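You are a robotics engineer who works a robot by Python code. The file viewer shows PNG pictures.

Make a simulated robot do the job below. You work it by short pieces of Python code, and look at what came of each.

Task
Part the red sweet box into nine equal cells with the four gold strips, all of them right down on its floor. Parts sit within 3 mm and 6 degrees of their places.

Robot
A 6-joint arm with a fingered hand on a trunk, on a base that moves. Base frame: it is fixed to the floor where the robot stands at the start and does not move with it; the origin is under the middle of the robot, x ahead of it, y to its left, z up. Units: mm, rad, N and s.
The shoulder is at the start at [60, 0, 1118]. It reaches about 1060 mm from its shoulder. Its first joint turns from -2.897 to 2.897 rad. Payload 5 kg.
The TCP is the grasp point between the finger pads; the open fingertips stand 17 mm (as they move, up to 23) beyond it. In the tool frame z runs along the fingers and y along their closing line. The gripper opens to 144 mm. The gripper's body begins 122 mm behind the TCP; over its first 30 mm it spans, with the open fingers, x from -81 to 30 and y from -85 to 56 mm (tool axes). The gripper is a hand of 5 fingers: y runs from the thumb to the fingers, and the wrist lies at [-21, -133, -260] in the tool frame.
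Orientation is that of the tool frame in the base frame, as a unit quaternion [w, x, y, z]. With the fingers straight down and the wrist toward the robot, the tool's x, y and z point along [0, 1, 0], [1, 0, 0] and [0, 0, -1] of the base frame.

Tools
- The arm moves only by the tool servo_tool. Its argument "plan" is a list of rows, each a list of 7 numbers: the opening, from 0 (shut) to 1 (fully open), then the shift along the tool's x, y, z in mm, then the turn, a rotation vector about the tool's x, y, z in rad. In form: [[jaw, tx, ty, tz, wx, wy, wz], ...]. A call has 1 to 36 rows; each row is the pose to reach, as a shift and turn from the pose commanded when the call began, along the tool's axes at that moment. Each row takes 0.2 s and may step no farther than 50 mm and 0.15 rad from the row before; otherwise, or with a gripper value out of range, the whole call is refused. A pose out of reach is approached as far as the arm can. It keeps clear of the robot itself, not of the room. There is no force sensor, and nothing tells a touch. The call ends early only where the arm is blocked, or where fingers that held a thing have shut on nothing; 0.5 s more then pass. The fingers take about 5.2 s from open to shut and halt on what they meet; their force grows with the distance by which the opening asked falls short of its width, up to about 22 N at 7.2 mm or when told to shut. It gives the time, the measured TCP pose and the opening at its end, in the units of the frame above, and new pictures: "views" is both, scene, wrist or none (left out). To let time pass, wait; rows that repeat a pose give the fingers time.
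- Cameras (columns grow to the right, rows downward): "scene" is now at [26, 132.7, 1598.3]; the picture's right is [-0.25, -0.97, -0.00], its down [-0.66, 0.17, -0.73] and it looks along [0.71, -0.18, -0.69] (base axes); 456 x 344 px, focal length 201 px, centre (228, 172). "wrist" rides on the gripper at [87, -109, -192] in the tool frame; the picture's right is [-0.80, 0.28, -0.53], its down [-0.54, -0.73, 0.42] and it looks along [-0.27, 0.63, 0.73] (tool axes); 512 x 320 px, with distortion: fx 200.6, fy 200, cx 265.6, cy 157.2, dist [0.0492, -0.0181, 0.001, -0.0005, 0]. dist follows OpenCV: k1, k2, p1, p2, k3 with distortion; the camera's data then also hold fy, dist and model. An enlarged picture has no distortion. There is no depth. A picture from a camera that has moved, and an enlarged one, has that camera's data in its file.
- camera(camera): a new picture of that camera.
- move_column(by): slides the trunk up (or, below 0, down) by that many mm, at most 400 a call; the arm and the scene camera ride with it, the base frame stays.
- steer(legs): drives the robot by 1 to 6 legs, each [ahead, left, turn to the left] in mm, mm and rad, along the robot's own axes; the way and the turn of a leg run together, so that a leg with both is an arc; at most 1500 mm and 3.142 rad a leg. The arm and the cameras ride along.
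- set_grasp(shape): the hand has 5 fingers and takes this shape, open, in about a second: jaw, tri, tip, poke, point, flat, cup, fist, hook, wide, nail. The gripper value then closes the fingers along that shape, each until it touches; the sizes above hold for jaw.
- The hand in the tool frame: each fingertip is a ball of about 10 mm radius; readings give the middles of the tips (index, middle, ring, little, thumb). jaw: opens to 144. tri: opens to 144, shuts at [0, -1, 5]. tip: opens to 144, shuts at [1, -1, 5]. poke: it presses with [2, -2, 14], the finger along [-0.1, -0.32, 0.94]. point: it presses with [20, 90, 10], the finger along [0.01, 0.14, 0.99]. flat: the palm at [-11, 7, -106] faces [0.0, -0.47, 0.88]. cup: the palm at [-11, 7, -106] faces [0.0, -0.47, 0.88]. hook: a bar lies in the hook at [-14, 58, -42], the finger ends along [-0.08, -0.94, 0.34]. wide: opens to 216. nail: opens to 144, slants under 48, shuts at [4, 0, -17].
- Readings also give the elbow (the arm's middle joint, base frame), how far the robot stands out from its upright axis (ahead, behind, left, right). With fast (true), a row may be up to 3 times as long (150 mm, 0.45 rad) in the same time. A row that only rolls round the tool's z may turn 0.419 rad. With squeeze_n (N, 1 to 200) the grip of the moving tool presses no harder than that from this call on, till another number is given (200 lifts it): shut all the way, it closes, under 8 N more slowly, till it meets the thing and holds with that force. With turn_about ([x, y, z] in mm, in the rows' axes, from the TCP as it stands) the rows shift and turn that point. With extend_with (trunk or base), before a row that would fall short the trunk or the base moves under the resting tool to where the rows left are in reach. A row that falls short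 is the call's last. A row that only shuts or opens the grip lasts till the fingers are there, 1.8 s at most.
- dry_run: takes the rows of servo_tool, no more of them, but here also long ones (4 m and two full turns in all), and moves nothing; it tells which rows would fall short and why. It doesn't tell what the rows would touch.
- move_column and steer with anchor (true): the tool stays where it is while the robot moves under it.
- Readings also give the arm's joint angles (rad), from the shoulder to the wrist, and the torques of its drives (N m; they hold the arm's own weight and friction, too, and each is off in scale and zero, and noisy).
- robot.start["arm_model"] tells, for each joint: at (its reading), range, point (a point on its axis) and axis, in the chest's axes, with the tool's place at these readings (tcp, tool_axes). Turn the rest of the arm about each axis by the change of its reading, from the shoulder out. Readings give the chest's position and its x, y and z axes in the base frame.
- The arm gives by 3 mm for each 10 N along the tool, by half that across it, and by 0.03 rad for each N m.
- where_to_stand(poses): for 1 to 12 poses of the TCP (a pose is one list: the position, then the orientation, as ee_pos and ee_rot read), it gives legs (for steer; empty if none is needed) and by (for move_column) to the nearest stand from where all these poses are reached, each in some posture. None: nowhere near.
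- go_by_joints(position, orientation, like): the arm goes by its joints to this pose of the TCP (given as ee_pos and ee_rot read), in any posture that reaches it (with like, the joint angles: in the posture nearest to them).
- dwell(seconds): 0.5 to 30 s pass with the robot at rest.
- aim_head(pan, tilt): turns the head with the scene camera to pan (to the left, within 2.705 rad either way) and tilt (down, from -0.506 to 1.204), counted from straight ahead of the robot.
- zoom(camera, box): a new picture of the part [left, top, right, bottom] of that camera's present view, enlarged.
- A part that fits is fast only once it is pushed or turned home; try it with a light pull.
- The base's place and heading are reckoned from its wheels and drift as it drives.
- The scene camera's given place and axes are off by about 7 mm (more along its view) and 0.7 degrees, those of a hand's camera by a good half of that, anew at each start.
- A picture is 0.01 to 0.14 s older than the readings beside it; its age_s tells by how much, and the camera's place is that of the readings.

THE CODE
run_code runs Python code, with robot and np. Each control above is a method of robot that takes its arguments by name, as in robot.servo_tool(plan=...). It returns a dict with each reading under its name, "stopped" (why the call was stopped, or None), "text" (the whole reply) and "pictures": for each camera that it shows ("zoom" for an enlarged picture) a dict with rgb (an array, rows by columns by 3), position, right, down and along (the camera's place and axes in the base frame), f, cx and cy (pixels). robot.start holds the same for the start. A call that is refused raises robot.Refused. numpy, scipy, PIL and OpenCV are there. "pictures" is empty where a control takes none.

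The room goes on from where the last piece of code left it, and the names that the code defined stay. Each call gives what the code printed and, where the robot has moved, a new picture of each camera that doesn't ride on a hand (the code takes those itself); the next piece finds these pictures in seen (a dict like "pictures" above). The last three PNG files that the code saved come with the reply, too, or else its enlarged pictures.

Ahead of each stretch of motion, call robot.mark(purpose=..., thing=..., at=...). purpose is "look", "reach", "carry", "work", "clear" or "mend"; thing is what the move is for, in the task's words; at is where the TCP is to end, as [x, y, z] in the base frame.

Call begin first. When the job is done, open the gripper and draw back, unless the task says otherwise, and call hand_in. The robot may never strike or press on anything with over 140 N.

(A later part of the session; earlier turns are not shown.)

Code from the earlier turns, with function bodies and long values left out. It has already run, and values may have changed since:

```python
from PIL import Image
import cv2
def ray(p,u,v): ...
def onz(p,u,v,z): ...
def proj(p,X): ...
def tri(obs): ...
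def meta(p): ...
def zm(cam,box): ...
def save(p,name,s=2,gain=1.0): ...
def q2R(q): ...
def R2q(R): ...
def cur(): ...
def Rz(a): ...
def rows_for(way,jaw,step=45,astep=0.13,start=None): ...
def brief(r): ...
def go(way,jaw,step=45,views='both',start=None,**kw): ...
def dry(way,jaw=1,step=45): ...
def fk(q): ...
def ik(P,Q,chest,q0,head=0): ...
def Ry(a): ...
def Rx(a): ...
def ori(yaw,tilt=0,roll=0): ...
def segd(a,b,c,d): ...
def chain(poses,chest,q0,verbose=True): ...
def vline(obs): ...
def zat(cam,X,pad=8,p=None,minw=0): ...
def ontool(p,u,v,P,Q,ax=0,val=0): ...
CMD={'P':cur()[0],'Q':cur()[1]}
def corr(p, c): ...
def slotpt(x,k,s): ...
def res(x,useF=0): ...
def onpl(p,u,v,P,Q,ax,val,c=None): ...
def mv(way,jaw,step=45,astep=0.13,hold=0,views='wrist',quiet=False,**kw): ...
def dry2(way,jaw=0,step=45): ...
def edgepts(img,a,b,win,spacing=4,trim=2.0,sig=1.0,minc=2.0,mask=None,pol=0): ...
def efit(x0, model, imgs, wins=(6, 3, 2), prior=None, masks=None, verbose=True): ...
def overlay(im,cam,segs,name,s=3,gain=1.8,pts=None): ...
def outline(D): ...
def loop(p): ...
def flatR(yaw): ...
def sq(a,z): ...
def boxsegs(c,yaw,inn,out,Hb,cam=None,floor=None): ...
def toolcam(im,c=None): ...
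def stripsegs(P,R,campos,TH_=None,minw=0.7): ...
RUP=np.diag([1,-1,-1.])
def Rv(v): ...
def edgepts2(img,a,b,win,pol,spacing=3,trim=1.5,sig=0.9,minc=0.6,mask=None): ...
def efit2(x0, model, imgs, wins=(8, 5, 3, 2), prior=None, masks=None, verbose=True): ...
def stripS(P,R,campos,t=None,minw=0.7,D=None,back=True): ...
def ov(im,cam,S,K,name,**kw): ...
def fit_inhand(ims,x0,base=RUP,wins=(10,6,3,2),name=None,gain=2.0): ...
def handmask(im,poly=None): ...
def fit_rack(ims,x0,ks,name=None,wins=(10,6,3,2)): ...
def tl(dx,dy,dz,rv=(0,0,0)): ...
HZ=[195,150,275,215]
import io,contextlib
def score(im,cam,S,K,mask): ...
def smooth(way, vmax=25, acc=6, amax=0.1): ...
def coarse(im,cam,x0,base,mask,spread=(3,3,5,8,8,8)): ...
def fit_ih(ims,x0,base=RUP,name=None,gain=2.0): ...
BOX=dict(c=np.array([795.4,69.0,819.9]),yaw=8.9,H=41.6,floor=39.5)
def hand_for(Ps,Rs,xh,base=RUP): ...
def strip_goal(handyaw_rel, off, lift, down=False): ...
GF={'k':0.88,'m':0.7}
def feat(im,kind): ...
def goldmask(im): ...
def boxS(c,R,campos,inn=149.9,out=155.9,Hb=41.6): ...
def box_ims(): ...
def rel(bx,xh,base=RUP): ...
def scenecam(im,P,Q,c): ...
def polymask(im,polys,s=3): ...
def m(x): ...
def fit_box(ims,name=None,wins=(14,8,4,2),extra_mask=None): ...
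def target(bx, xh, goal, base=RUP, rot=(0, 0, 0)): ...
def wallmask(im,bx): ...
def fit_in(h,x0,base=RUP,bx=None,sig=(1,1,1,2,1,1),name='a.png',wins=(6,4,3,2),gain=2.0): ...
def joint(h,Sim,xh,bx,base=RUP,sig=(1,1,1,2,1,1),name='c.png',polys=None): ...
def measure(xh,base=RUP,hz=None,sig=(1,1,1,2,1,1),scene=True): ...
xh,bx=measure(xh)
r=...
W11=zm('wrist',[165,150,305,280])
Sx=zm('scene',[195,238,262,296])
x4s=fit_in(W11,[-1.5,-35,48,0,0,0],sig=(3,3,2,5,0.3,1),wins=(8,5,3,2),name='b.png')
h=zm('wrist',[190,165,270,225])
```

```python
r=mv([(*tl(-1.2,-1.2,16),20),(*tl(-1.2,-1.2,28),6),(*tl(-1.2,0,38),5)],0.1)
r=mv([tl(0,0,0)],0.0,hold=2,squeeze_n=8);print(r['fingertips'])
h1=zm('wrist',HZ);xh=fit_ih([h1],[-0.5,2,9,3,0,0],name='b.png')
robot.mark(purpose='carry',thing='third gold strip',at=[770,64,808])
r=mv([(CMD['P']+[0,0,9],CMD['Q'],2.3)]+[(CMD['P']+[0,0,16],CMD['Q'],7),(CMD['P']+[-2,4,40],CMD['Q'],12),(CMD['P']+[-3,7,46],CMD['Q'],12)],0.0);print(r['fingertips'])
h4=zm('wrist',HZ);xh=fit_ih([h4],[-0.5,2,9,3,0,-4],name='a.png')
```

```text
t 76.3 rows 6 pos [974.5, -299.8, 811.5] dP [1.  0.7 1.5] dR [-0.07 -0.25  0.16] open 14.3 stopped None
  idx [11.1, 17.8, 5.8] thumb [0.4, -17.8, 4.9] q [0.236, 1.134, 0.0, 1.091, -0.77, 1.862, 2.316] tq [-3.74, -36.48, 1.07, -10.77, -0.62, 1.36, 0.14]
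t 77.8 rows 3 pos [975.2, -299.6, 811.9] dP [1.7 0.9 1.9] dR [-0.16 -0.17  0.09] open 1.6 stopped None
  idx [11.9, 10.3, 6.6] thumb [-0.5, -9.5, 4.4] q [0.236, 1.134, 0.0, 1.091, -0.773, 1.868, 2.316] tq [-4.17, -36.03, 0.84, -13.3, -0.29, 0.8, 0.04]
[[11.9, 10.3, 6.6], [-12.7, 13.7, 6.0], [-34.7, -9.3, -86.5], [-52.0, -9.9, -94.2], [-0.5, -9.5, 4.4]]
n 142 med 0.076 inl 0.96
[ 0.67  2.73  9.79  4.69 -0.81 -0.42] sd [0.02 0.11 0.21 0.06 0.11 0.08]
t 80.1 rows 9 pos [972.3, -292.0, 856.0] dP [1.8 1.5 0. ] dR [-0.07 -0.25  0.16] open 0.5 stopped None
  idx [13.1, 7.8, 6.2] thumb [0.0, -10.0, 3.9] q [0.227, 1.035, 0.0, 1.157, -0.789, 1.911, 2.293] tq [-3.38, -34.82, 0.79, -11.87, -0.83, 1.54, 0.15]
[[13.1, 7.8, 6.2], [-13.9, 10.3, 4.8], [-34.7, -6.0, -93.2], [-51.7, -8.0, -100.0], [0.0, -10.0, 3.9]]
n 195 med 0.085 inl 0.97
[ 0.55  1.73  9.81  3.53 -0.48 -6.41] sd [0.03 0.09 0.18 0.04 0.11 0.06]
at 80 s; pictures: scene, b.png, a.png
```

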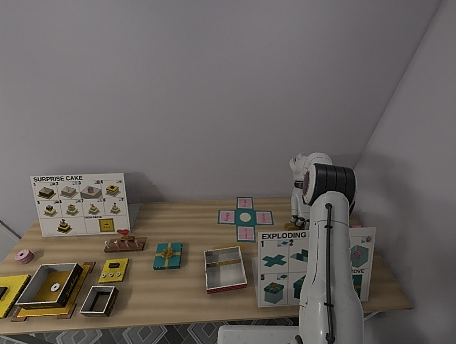

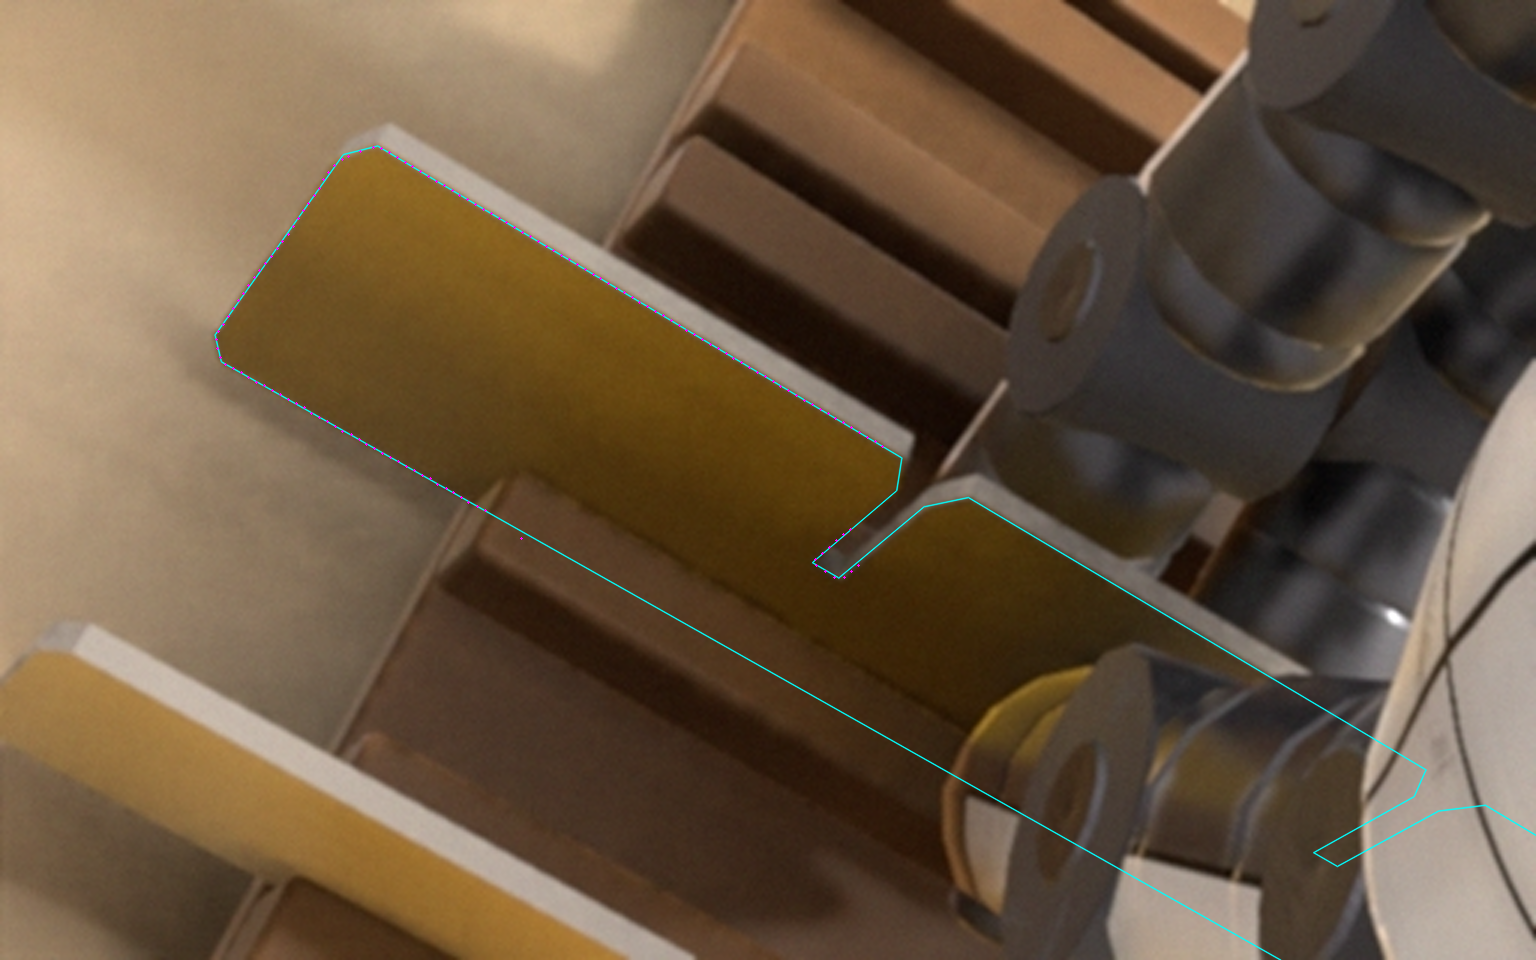

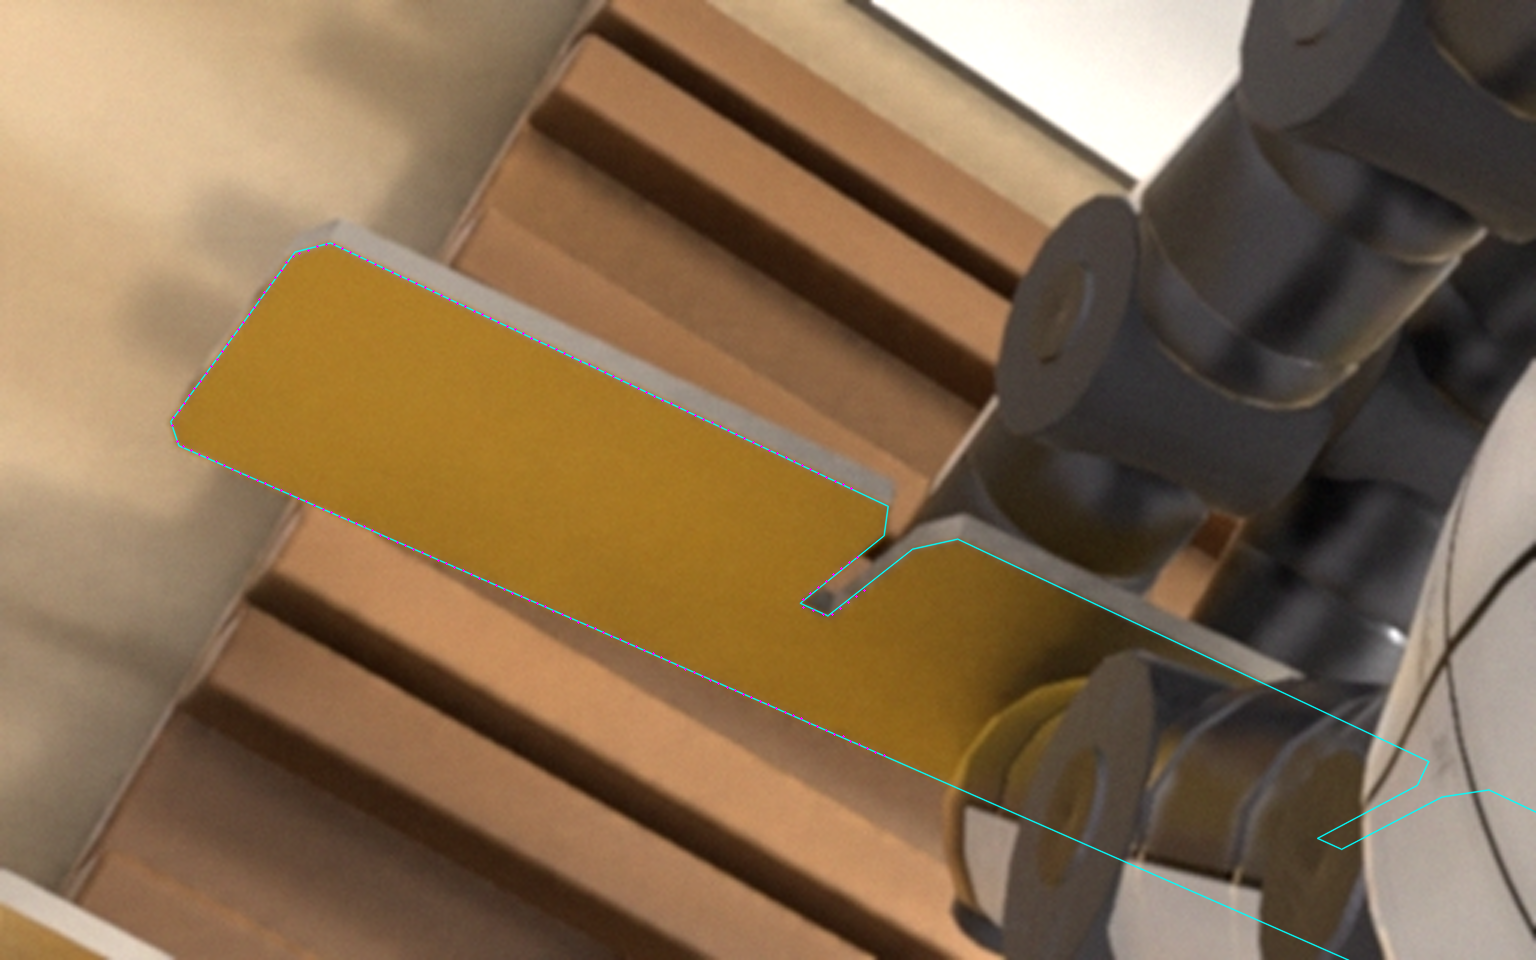

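```python
hf=zm('wrist',[245,120,325,205]);save(hf,'a.png',3,3.0)
cam=toolcam(W11);a=np.clip(W11['rgb']*3.0,0,255).astype(np.uint8);a=cv2.resize(a,None,fx=6,fy=6,interpolation=cv2.INTER_CUBIC)
for y in range(0,71,10):
    uv=proj(cam,[[-12,y,-60],[-12,y,20]])*6;cv2.line(a,tuple(uv[0].astype(int).tolist()),tuple(uv[1].astype(int).tolist()),(0,255,255),1);cv2.putText(a,str(y),tuple(uv[1].astype(int).tolist()),0,0.5,(0,255,255))
for z in range(-60,21,10):
    uv=proj(cam,[[-12,0,z],[-12,70,z]])*6;cv2.line(a,tuple(uv[0].astype(int).tolist()),tuple(uv[1].astype(int).tolist()),(255,255,0),1);cv2.putText(a,str(z),tuple(uv[0].astype(int).tolist()),0,0.5,(255,255,0))
Image.fromarray(a[0:900,1600:2900]).save('b.png')
P,Q=cur()
Sg=zat('scene',[P+Q@np.array(v) for v in [(90,0,40),(-90,0,40),(50,70,-20),(-90,70,-20),(0,0,-130)]]);save(Sg,'c.png',3,1.6)
```

```text
at 81 s; pictures: a.png, b.png, c.png
```

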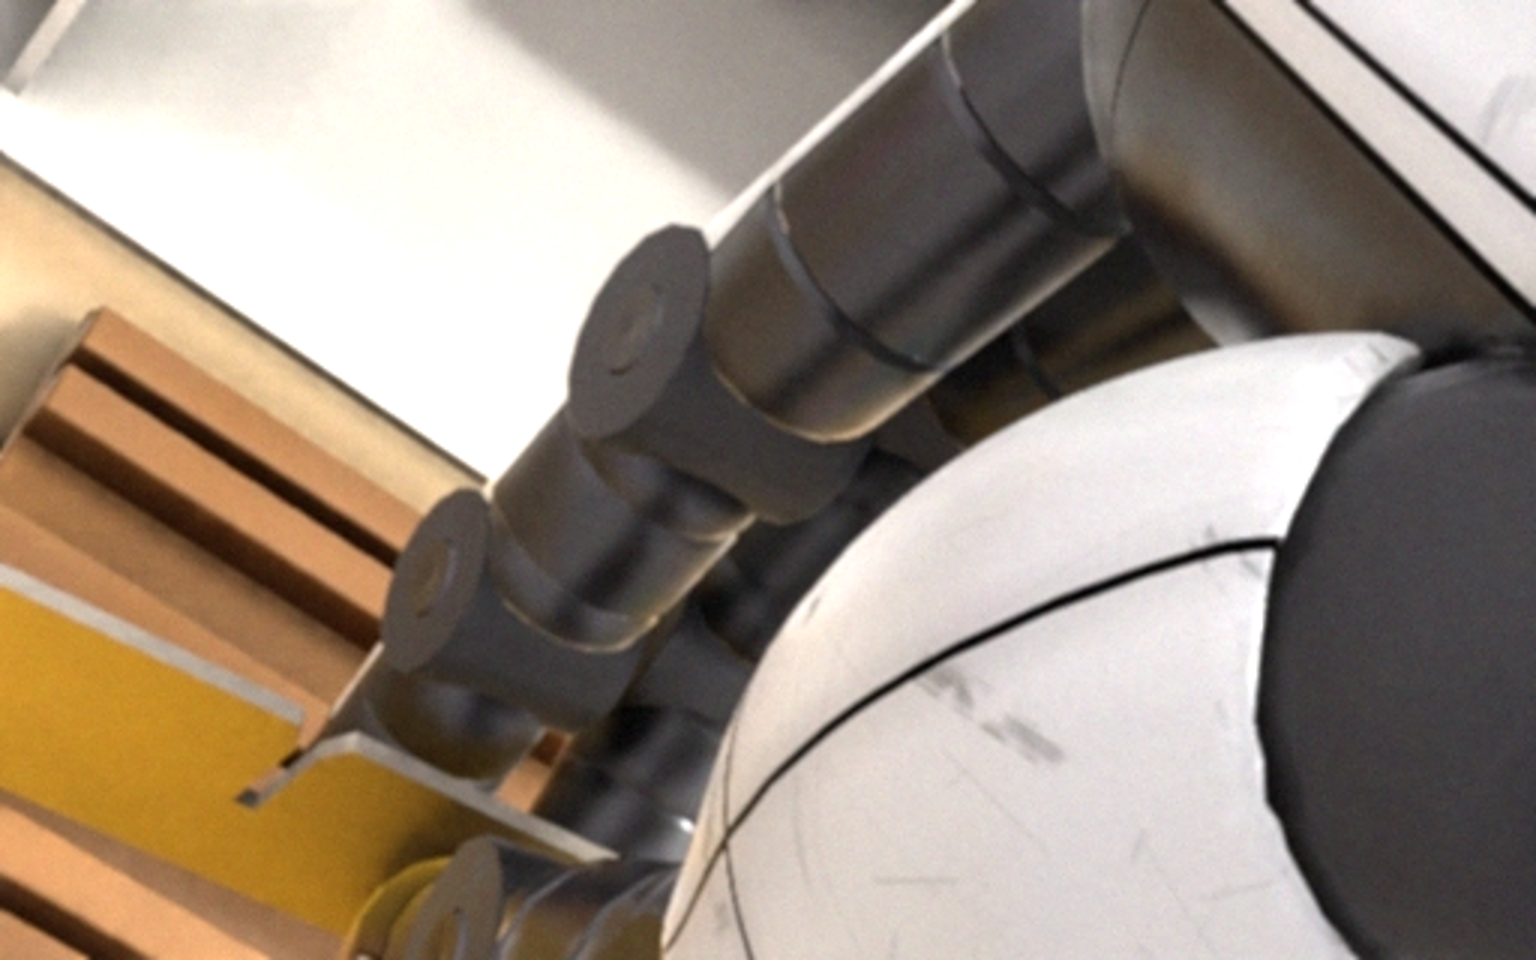

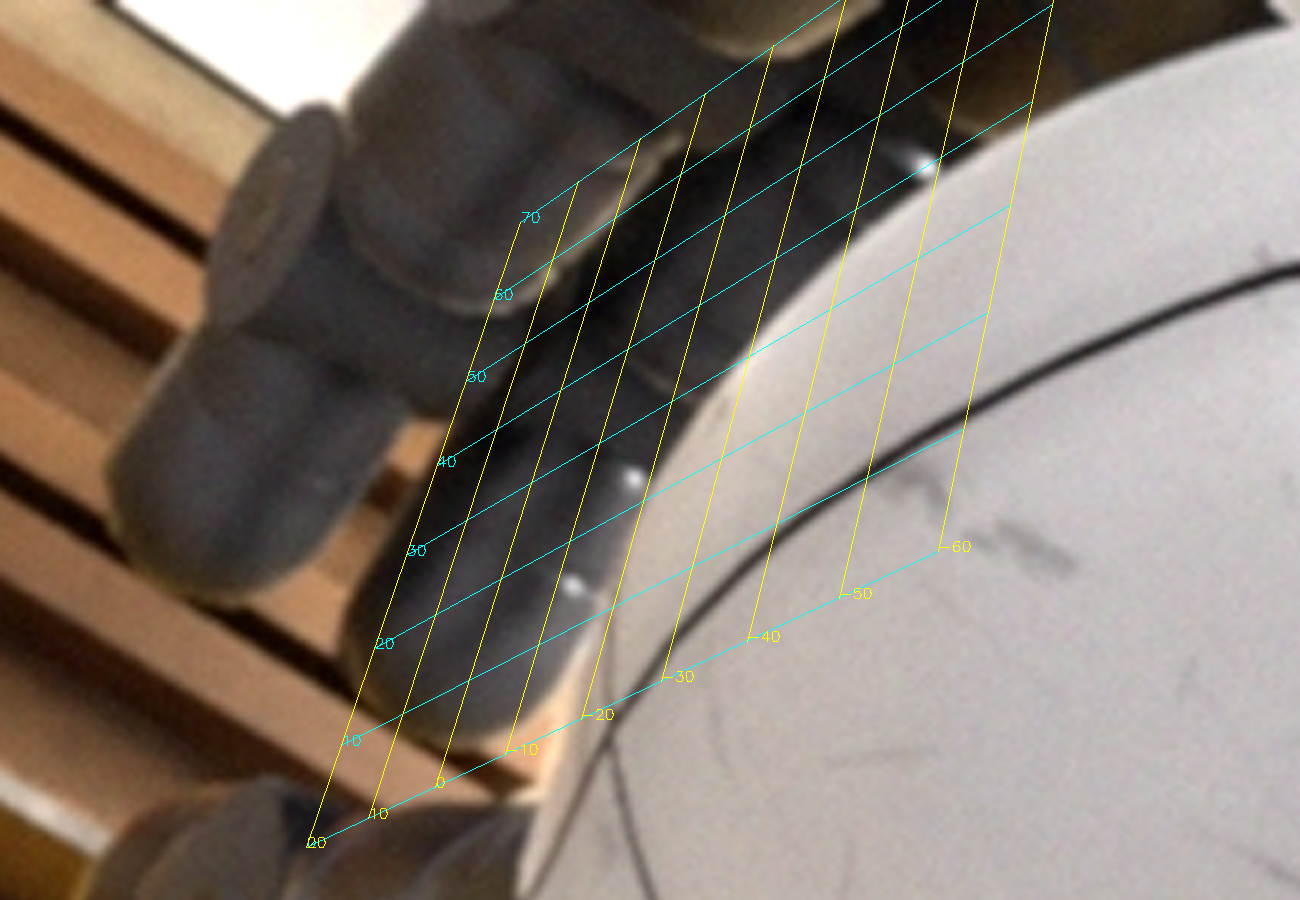

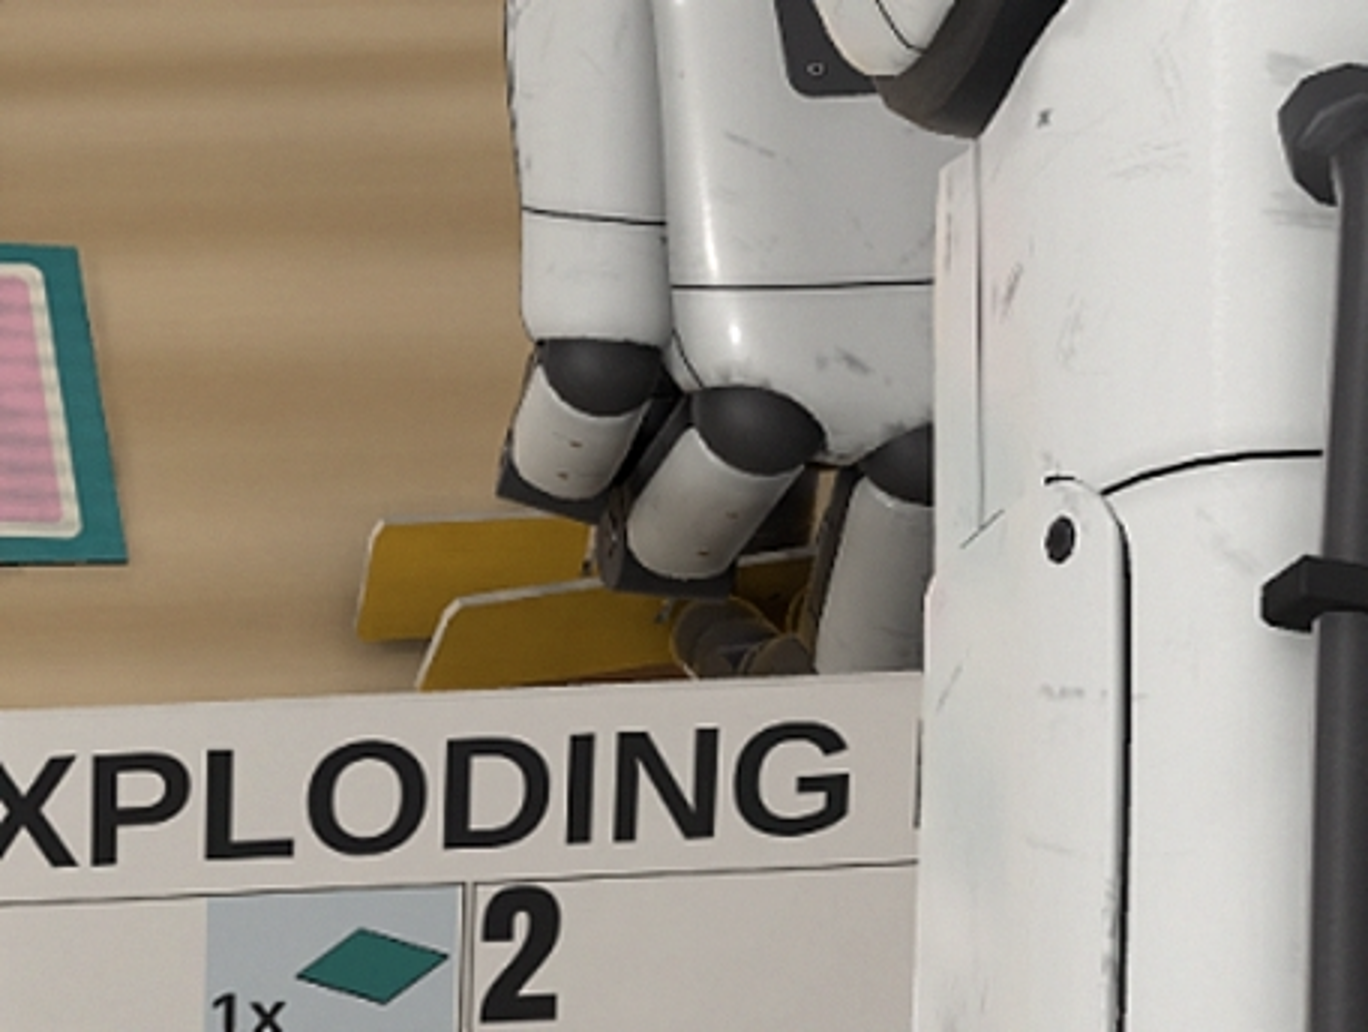

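```python
OFF=np.array([0.6,1.0,0.3])  # measured minus commanded
P,Q=hand_for(*strip_goal(-180,25,48),xh);Pf,_=hand_for(*strip_goal(-180,25,0),xh);P=P-OFF
way=smooth([([955,-200,876],CMD['Q']),([900,10,880],Q),(P+[20,-3,12],Q),(P,Q)],vmax=26,acc=6)
assert dry2(way+[(Pf,Q)])
r=mv(way,0.0);print(r['fingertips'])
GF.update(k=0.88,m=0.7)
xh=fit_ih([zm('wrist',HZ)],xh)
xh,bx=measure(xh)
```

```text
24 every row is in reach
t 86.3 rows 22 pos [773.1, 66.6, 856.1] dP [ 2.2  2.1 -0.1] dR [ 0.11 -0.24  0.19] open 0.5 stopped None
  idx [13.1, 7.8, 6.2] thumb [0.0, -10.0, 3.9] q [-0.403, 0.7, 0.0, 1.834, -0.216, 1.531, 2.911] tq [-3.02, -26.69, 0.8, -8.09, 0.57, 2.48, 0.16]
[[13.1, 7.8, 6.2], [-13.9, 10.3, 4.8], [-34.7, -6.0, -93.2], [-51.7, -8.0, -100.0], [0.0, -10.0, 3.9]]
n 195 med 0.089 inl 0.97
[ 0.73  1.41  9.06  3.5  -0.49 -6.66] sd [0.03 0.08 0.18 0.04 0.11 0.06]
n 2696 med 0.095 inl 1.0
box [ -0.26 -23.37  31.54  -0.27  -0.39  -0.03   3.17] world [794.6  67.5 823.3] yaw 8.87
n 257 med 0.128 inl 0.98
[ 0.72  1.38  9.12  3.47 -0.38 -6.65] sd [0.02 0.06 0.13 0.03 0.1  0.05]
strip in box: centre [-23.22   1.66  23.96] rot err [0.26 0.21 0.46] bottom over floor 47.96
n 362 med 0.13 inl 0.94
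joint [ 0.74  1.25  8.85  3.45 -0.44 -6.63] sd [0.02 0.02 0.03 0.02 0.04 0.02]
strip in box: centre [-23.07   1.63  24.22] rot err [0.31 0.23 0.43] bottom over floor 48.22
at 86 s; pictures: scene, b.png, a.png, c.png
```

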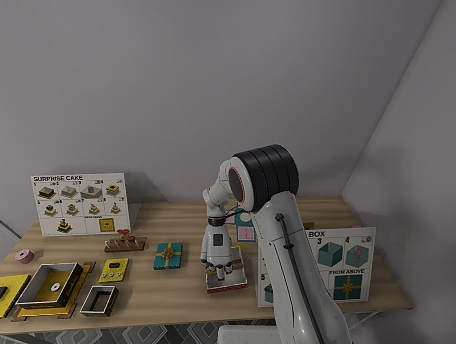

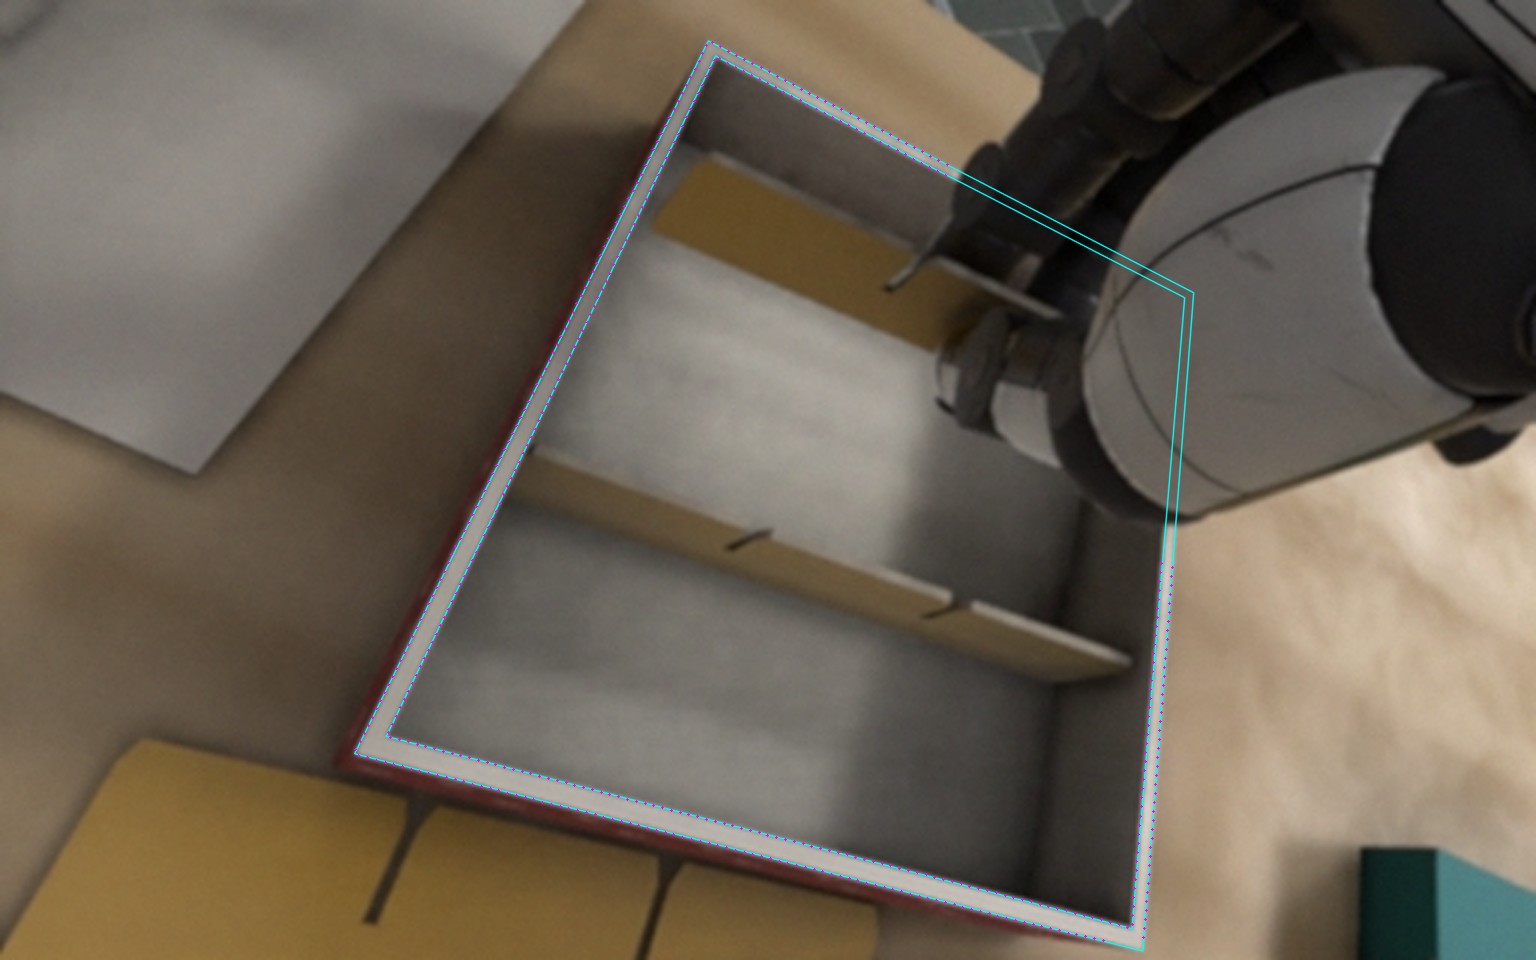

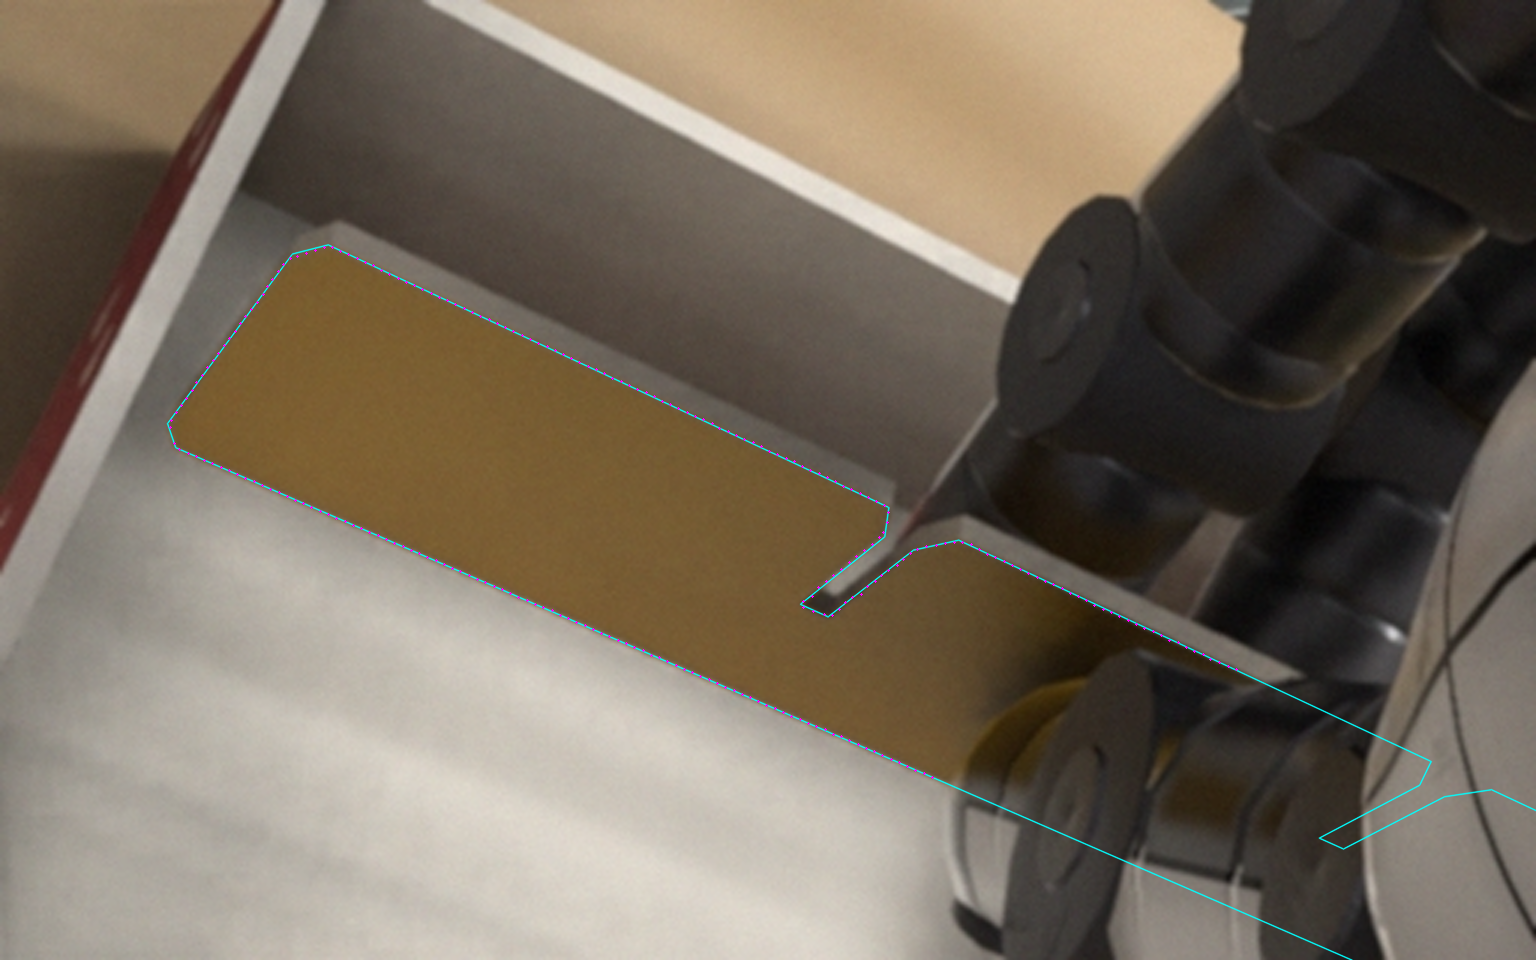

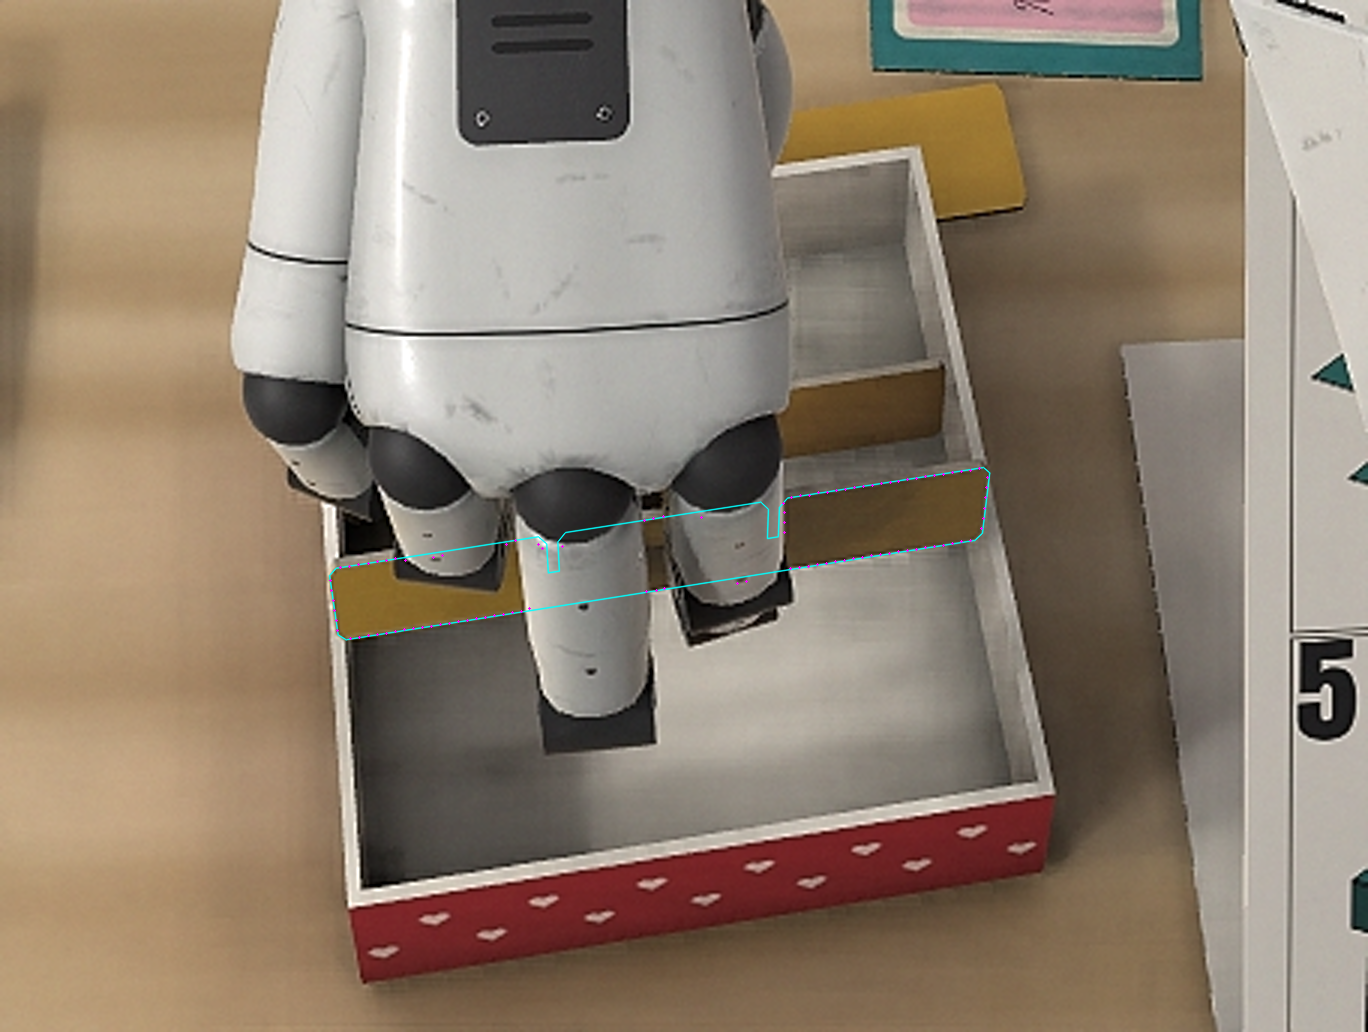

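```python
OUT={}
def overlay(im,cam,segs,name,s=2,gain=1.8,pts=None):
    a=np.clip(im['rgb'].astype(float)*gain,0,255).astype(np.uint8);a=cv2.resize(a,None,fx=s,fy=s,interpolation=cv2.INTER_CUBIC)
    for A,B in proj(cam,np.array(segs).reshape(-1,3)).reshape(-1,2,2):
        cv2.line(a,tuple(np.round((A*s-.5)*16).astype(int).tolist()),tuple(np.round((B*s-.5)*16).astype(int).tolist()),(0,255,255),1,cv2.LINE_AA,4)
    if pts is not None:
        for u,v in pts: cv2.circle(a,(int(u*s),int(v*s)),1,(255,0,255),-1)
    OUT[name]=a
def show(*names):
    for n in names: Image.fromarray(OUT[n+'.png']).save(n+'.png')
def relq(bx,xh,base=RUP):
    with contextlib.redirect_stdout(io.StringIO()): return rel(bx,xh,base)
def mq(xh,base=RUP,**kw):
    f=io.StringIO()
    with contextlib.redirect_stdout(f): xh,bx=measure(xh,base,**kw)
    L=f.getvalue().strip().split('\n');print('   ',L[1][L[1].find('world'):],'|',L[-3],'|',xh.round(2));print('   ',L[-1]);return xh,bx
r=mv(smooth([target(bx,xh,[-25,0.1,20.5])],vmax=3,acc=2),0.0,quiet=True)
xh,bx=mq(xh);p,e=relq(bx,xh)
assert abs(p[1])<0.9
r=mv([(*target(bx,xh,[-25,0.15,11]),3),(*target(bx,xh,[-25,0.3,-3]),5)],0.0,quiet=True)
xh,bx=mq(xh);p,e=relq(bx,xh)
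assert abs(p[2]+3)<1.5 and np.abs(e).max()<2.5
r=mv([(*target(bx,xh,[-25,0.1,-17]),5),(*target(bx,xh,[-25,0.1,-21]),2)],0.0,quiet=True)
xh,bx=mq(xh);show('c')
```

```text
t 87.4 rows 3 pos [771.1, 64.6, 852.7] dP [1.9 1.9 0.2] dR [-0.28  0.19  0.23] open 0.5 stopped None
    world [795.2  68.9 823. ] yaw 9.03 | n 348 med 0.131 inl 0.94 | [ 0.74  1.24  8.83  3.45 -0.43 -6.64]
    strip in box: centre [-26.26  -1.33  21.15] rot err [-0.26  0.38 -0.1 ] bottom over floor 45.15
Traceback (most recent call last):
  File "code61", line 19, in <module>
    assert abs(p[1])<0.9
           ^^^^^^^^^^^^^
AssertionError
at 87 s; pictures: scene, 246_zoom.png, 247_zoom.png, 249_zoom.png
```

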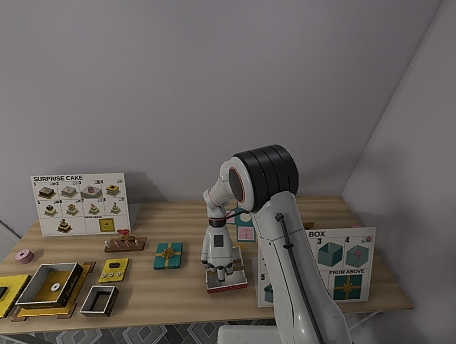

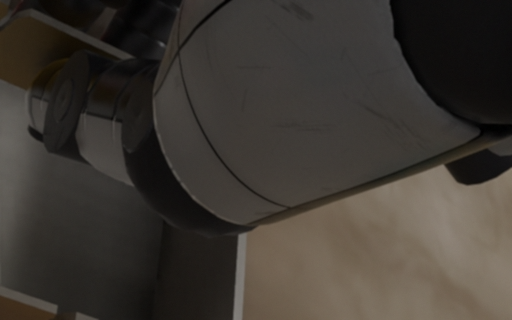

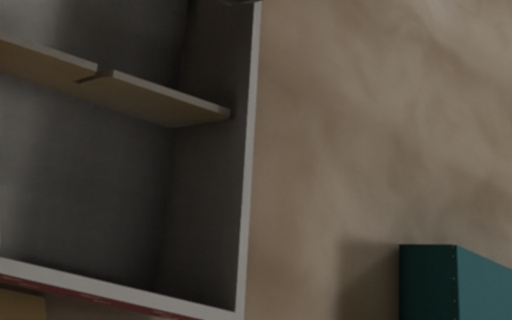

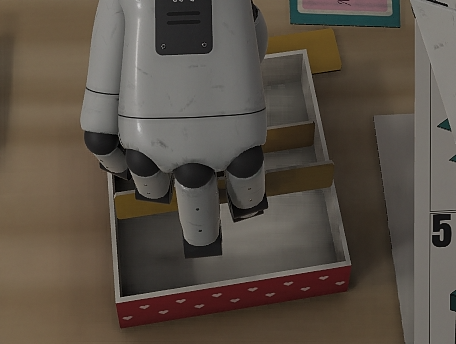

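```python
def shift(bx,xh,goal): 
    c,Rb=bx;return CMD['P']+CMD['Q']@(c+Rb@np.array(goal,float)-xh[:3]),CMD['Q']
r=mv([(*shift(bx,xh,[-25.2,-0.1,19.5]),1.2)],0.0,quiet=True)
xh,bx=mq(xh);p,e=relq(bx,xh);show('c')
assert abs(p[1])<0.9
r=mv([(*shift(bx,xh,[-25,0.1,11]),3),(*shift(bx,xh,[-25,0.2,-3]),5)],0.0,quiet=True)
xh,bx=mq(xh);p,e=relq(bx,xh);show('c')
assert abs(p[2]+3)<1.5 and np.abs(e).max()<1.0
r=mv([(*shift(bx,xh,[-25,0.1,-17]),5),(*shift(bx,xh,[-25,0.1,-21]),2)],0.0,quiet=True)
xh,bx=mq(xh);show('c')
```

```text
t 88.1 rows 2 pos [770.4, 63.9, 850.6] dP [ 0.3 -0.2 -0.2] dR [-0.28  0.19  0.23] open 0.5 stopped None
    world [794.1  68.4 822.9] yaw 9.0 | n 346 med 0.162 inl 0.94 | [ 0.76  1.24  8.85  3.45 -0.44 -6.63]
    strip in box: centre [-25.87  -1.56  19.13] rot err [-0.22  0.42 -0.08] bottom over floor 43.13
Traceback (most recent call last):
  File "code62", line 5, in <module>
    assert abs(p[1])<0.9
           ^^^^^^^^^^^^^
AssertionError
at 88 s; pictures: scene, c.png
```

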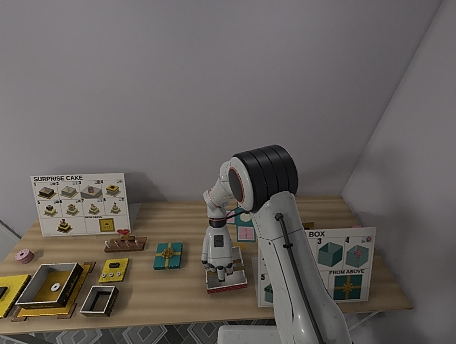

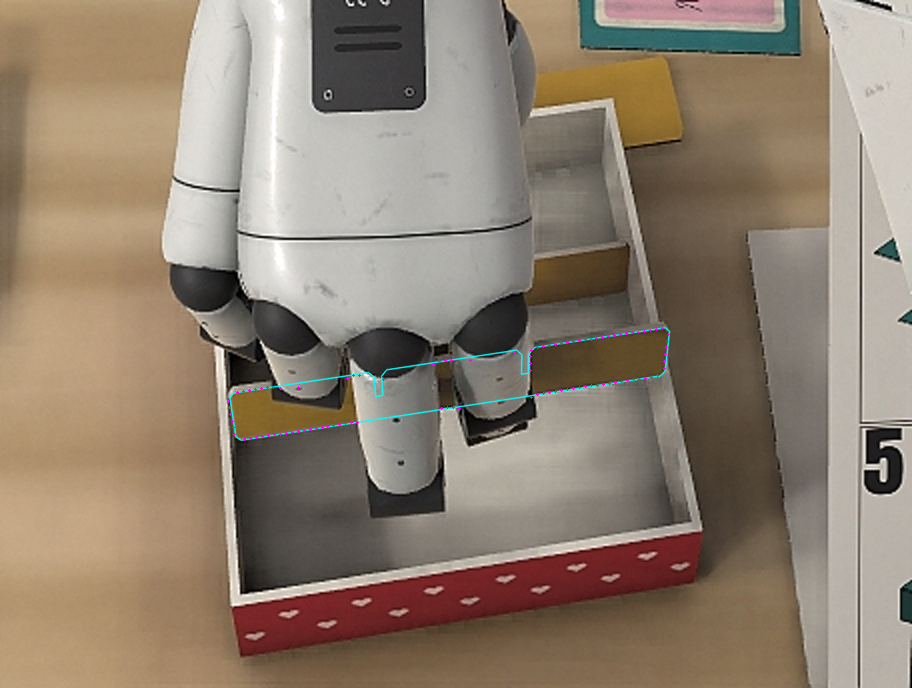

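```python
r=mv([(*shift(bx,xh,[-25.2,-0.1,19.0]),2)],0.0,quiet=True,hold=1)
xh,bx=mq(xh);p,e=relq(bx,xh);show('c')
assert abs(p[1])<0.9
r=mv([(*shift(bx,xh,[-25,0.1,11]),3),(*shift(bx,xh,[-25,0.2,-3]),5)],0.0,quiet=True)
xh,bx=mq(xh);p,e=relq(bx,xh);show('c')
assert abs(p[2]+3)<1.5 and np.abs(e).max()<1.0
r=mv([(*shift(bx,xh,[-25,0.1,-17]),5),(*shift(bx,xh,[-25,0.1,-21]),2)],0.0,quiet=True)
xh,bx=mq(xh);show('c')
```

```text
t 88.7 rows 2 pos [770.6, 65.3, 850.7] dP [ 0.1 -0.3  0. ] dR [-0.28  0.19  0.23] open 0.5 stopped None
    world [794.   68.3 822.9] yaw 9.0 | n 357 med 0.138 inl 0.96 | [ 0.74  1.24  8.82  3.45 -0.43 -6.64]
    strip in box: centre [-25.35  -0.16  19.24] rot err [-0.23  0.4  -0.06] bottom over floor 43.24
t 90.2 rows 6 pos [771.3, 68.1, 829.4] dP [0.3 2.1 0.9] dR [-0.36  0.27  0.16] open 0.6 stopped None
    world [794.2  70.3 823.1] yaw 8.72 | n 335 med 0.135 inl 0.93 | [ 0.73  1.24  8.79  3.38 -0.63 -6.6 ]
    strip in box: centre [-24.88   0.57  -2.24] rot err [-0.1   0.52  0.08] bottom over floor 21.76
t 91.5 rows 5 pos [769.9, 65.8, 810.1] dP [-1.3  0.3  0.4] dR [-0.2   0.11  0.15] open 1.2 stopped None
    world [793.4  69.4 823.1] yaw 8.8 | n 298 med 0.154 inl 0.91 | [ 0.7   1.43  8.75  3.15 -0.45 -4.86]
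    strip in box: centre [-25.95  -0.49 -21.45] rot err [-0.27  0.69 -1.73] bottom over floor 2.55
at 92 s; pictures: scene, c.png
```

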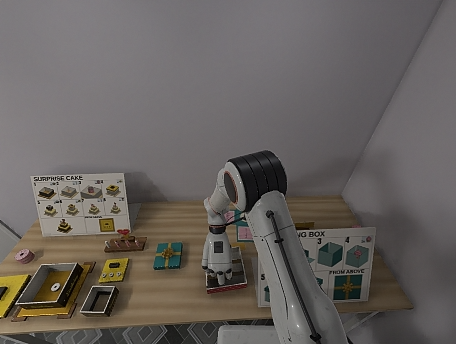

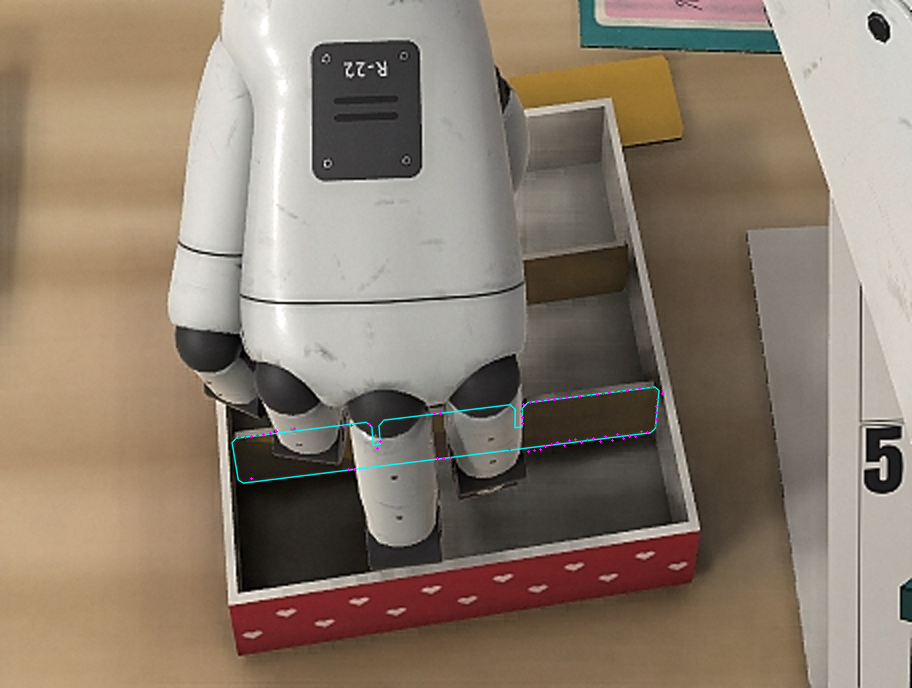

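```python
print(r['fingertips'])
r=mv(smooth([target(bx,xh,[-25.1,0.1,-22.3],rot=(-0.2,0.3,0))],vmax=1,acc=1,amax=0.012),0.0,quiet=True)
xh,bx=mq(xh);show('a','c')
```

```text
[[12.1, 8.9, 5.7], [-12.9, 11.4, 4.1], [-34.7, -6.0, -93.2], [-51.7, -8.0, -100.0], [0.0, -10.0, 3.9]]
t 92.5 rows 3 pos [771.8, 65.8, 809.2] dP [-0.  -0.5  0.3] dR [ 0.06  0.17 -0.13] open 1.2 stopped None
    world [793.7  69.3 823. ] yaw 8.72 | n 295 med 0.161 inl 0.92 | [ 0.73  1.46  8.81  3.16 -0.4  -4.89]
    strip in box: centre [-24.28  -0.67 -22.38] rot err [-0.    0.21 -0.18] bottom over floor 1.62
at 93 s; pictures: scene, a.png, c.png
```

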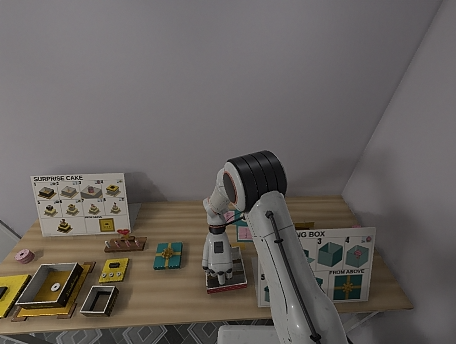

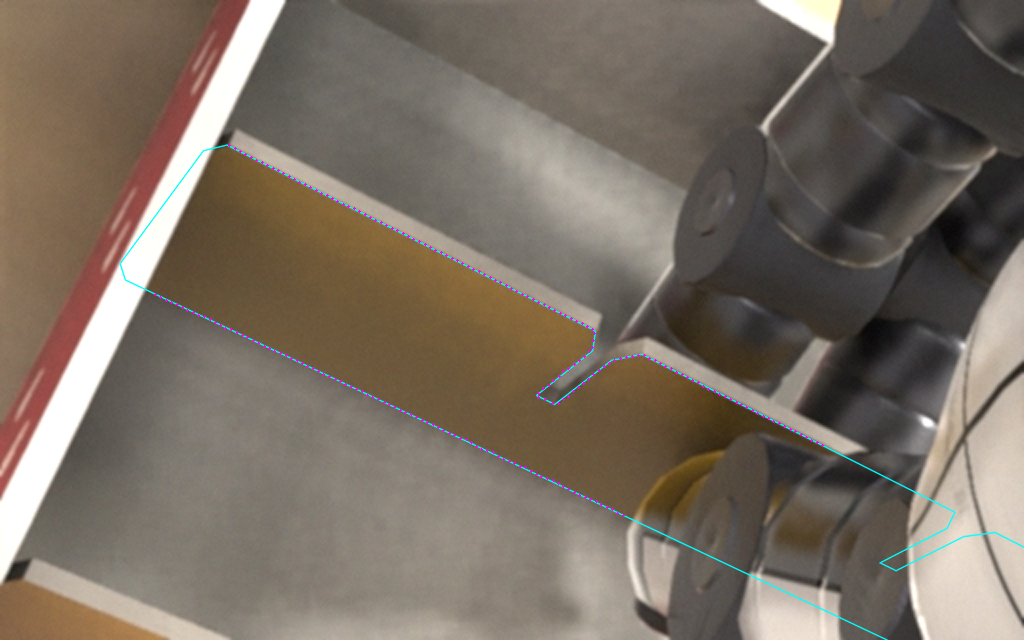

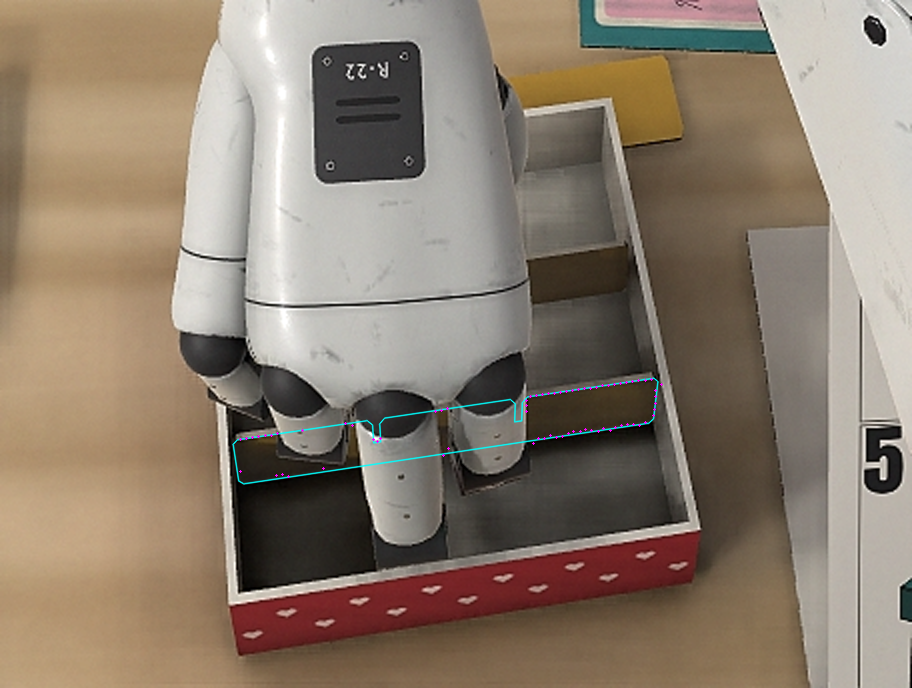

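```python
r=mv([(*shift(bx,xh,[-25.1,0.0,-23.2]),2)],0.0,quiet=True)
xh,bx=mq(xh);p,e=relq(bx,xh);show('c')
if abs(p[0]+25.2)<0.6:
    r=mv([(*shift(bx,xh,[p[0],p[1],-24.0]),2)],0.0,quiet=True)
    xh,bx=mq(xh);show('c')
```

```text
t 93.0 rows 1 pos [771.2, 67.4, 809.5] dP [0.3 0.6 1.5] dR [ 0.06  0.17 -0.13] open 0.7 stopped None
    world [794.2  70.  824.1] yaw 8.75 | n 296 med 0.166 inl 0.91 | [ 0.74  1.43  8.74  3.1  -0.38 -4.89]
    strip in box: centre [-25.19   0.35 -23.08] rot err [-0.04  0.31 -0.2 ] bottom over floor 0.92
t 93.6 rows 1 pos [770.5, 67.4, 808.0] dP [-0.4  0.6  0.9] dR [ 0.06  0.17 -0.13] open 0.3 stopped None
    world [793.5  69.5 823.5] yaw 8.75 | n 298 med 0.163 inl 0.92 | [ 1.01  1.63  8.86  3.24 -0.38 -4.74]
    strip in box: centre [-25.4    0.56 -24.14] rot err [-0.07  0.15 -0.36] bottom over floor -0.14
at 94 s; pictures: scene, c.png
```

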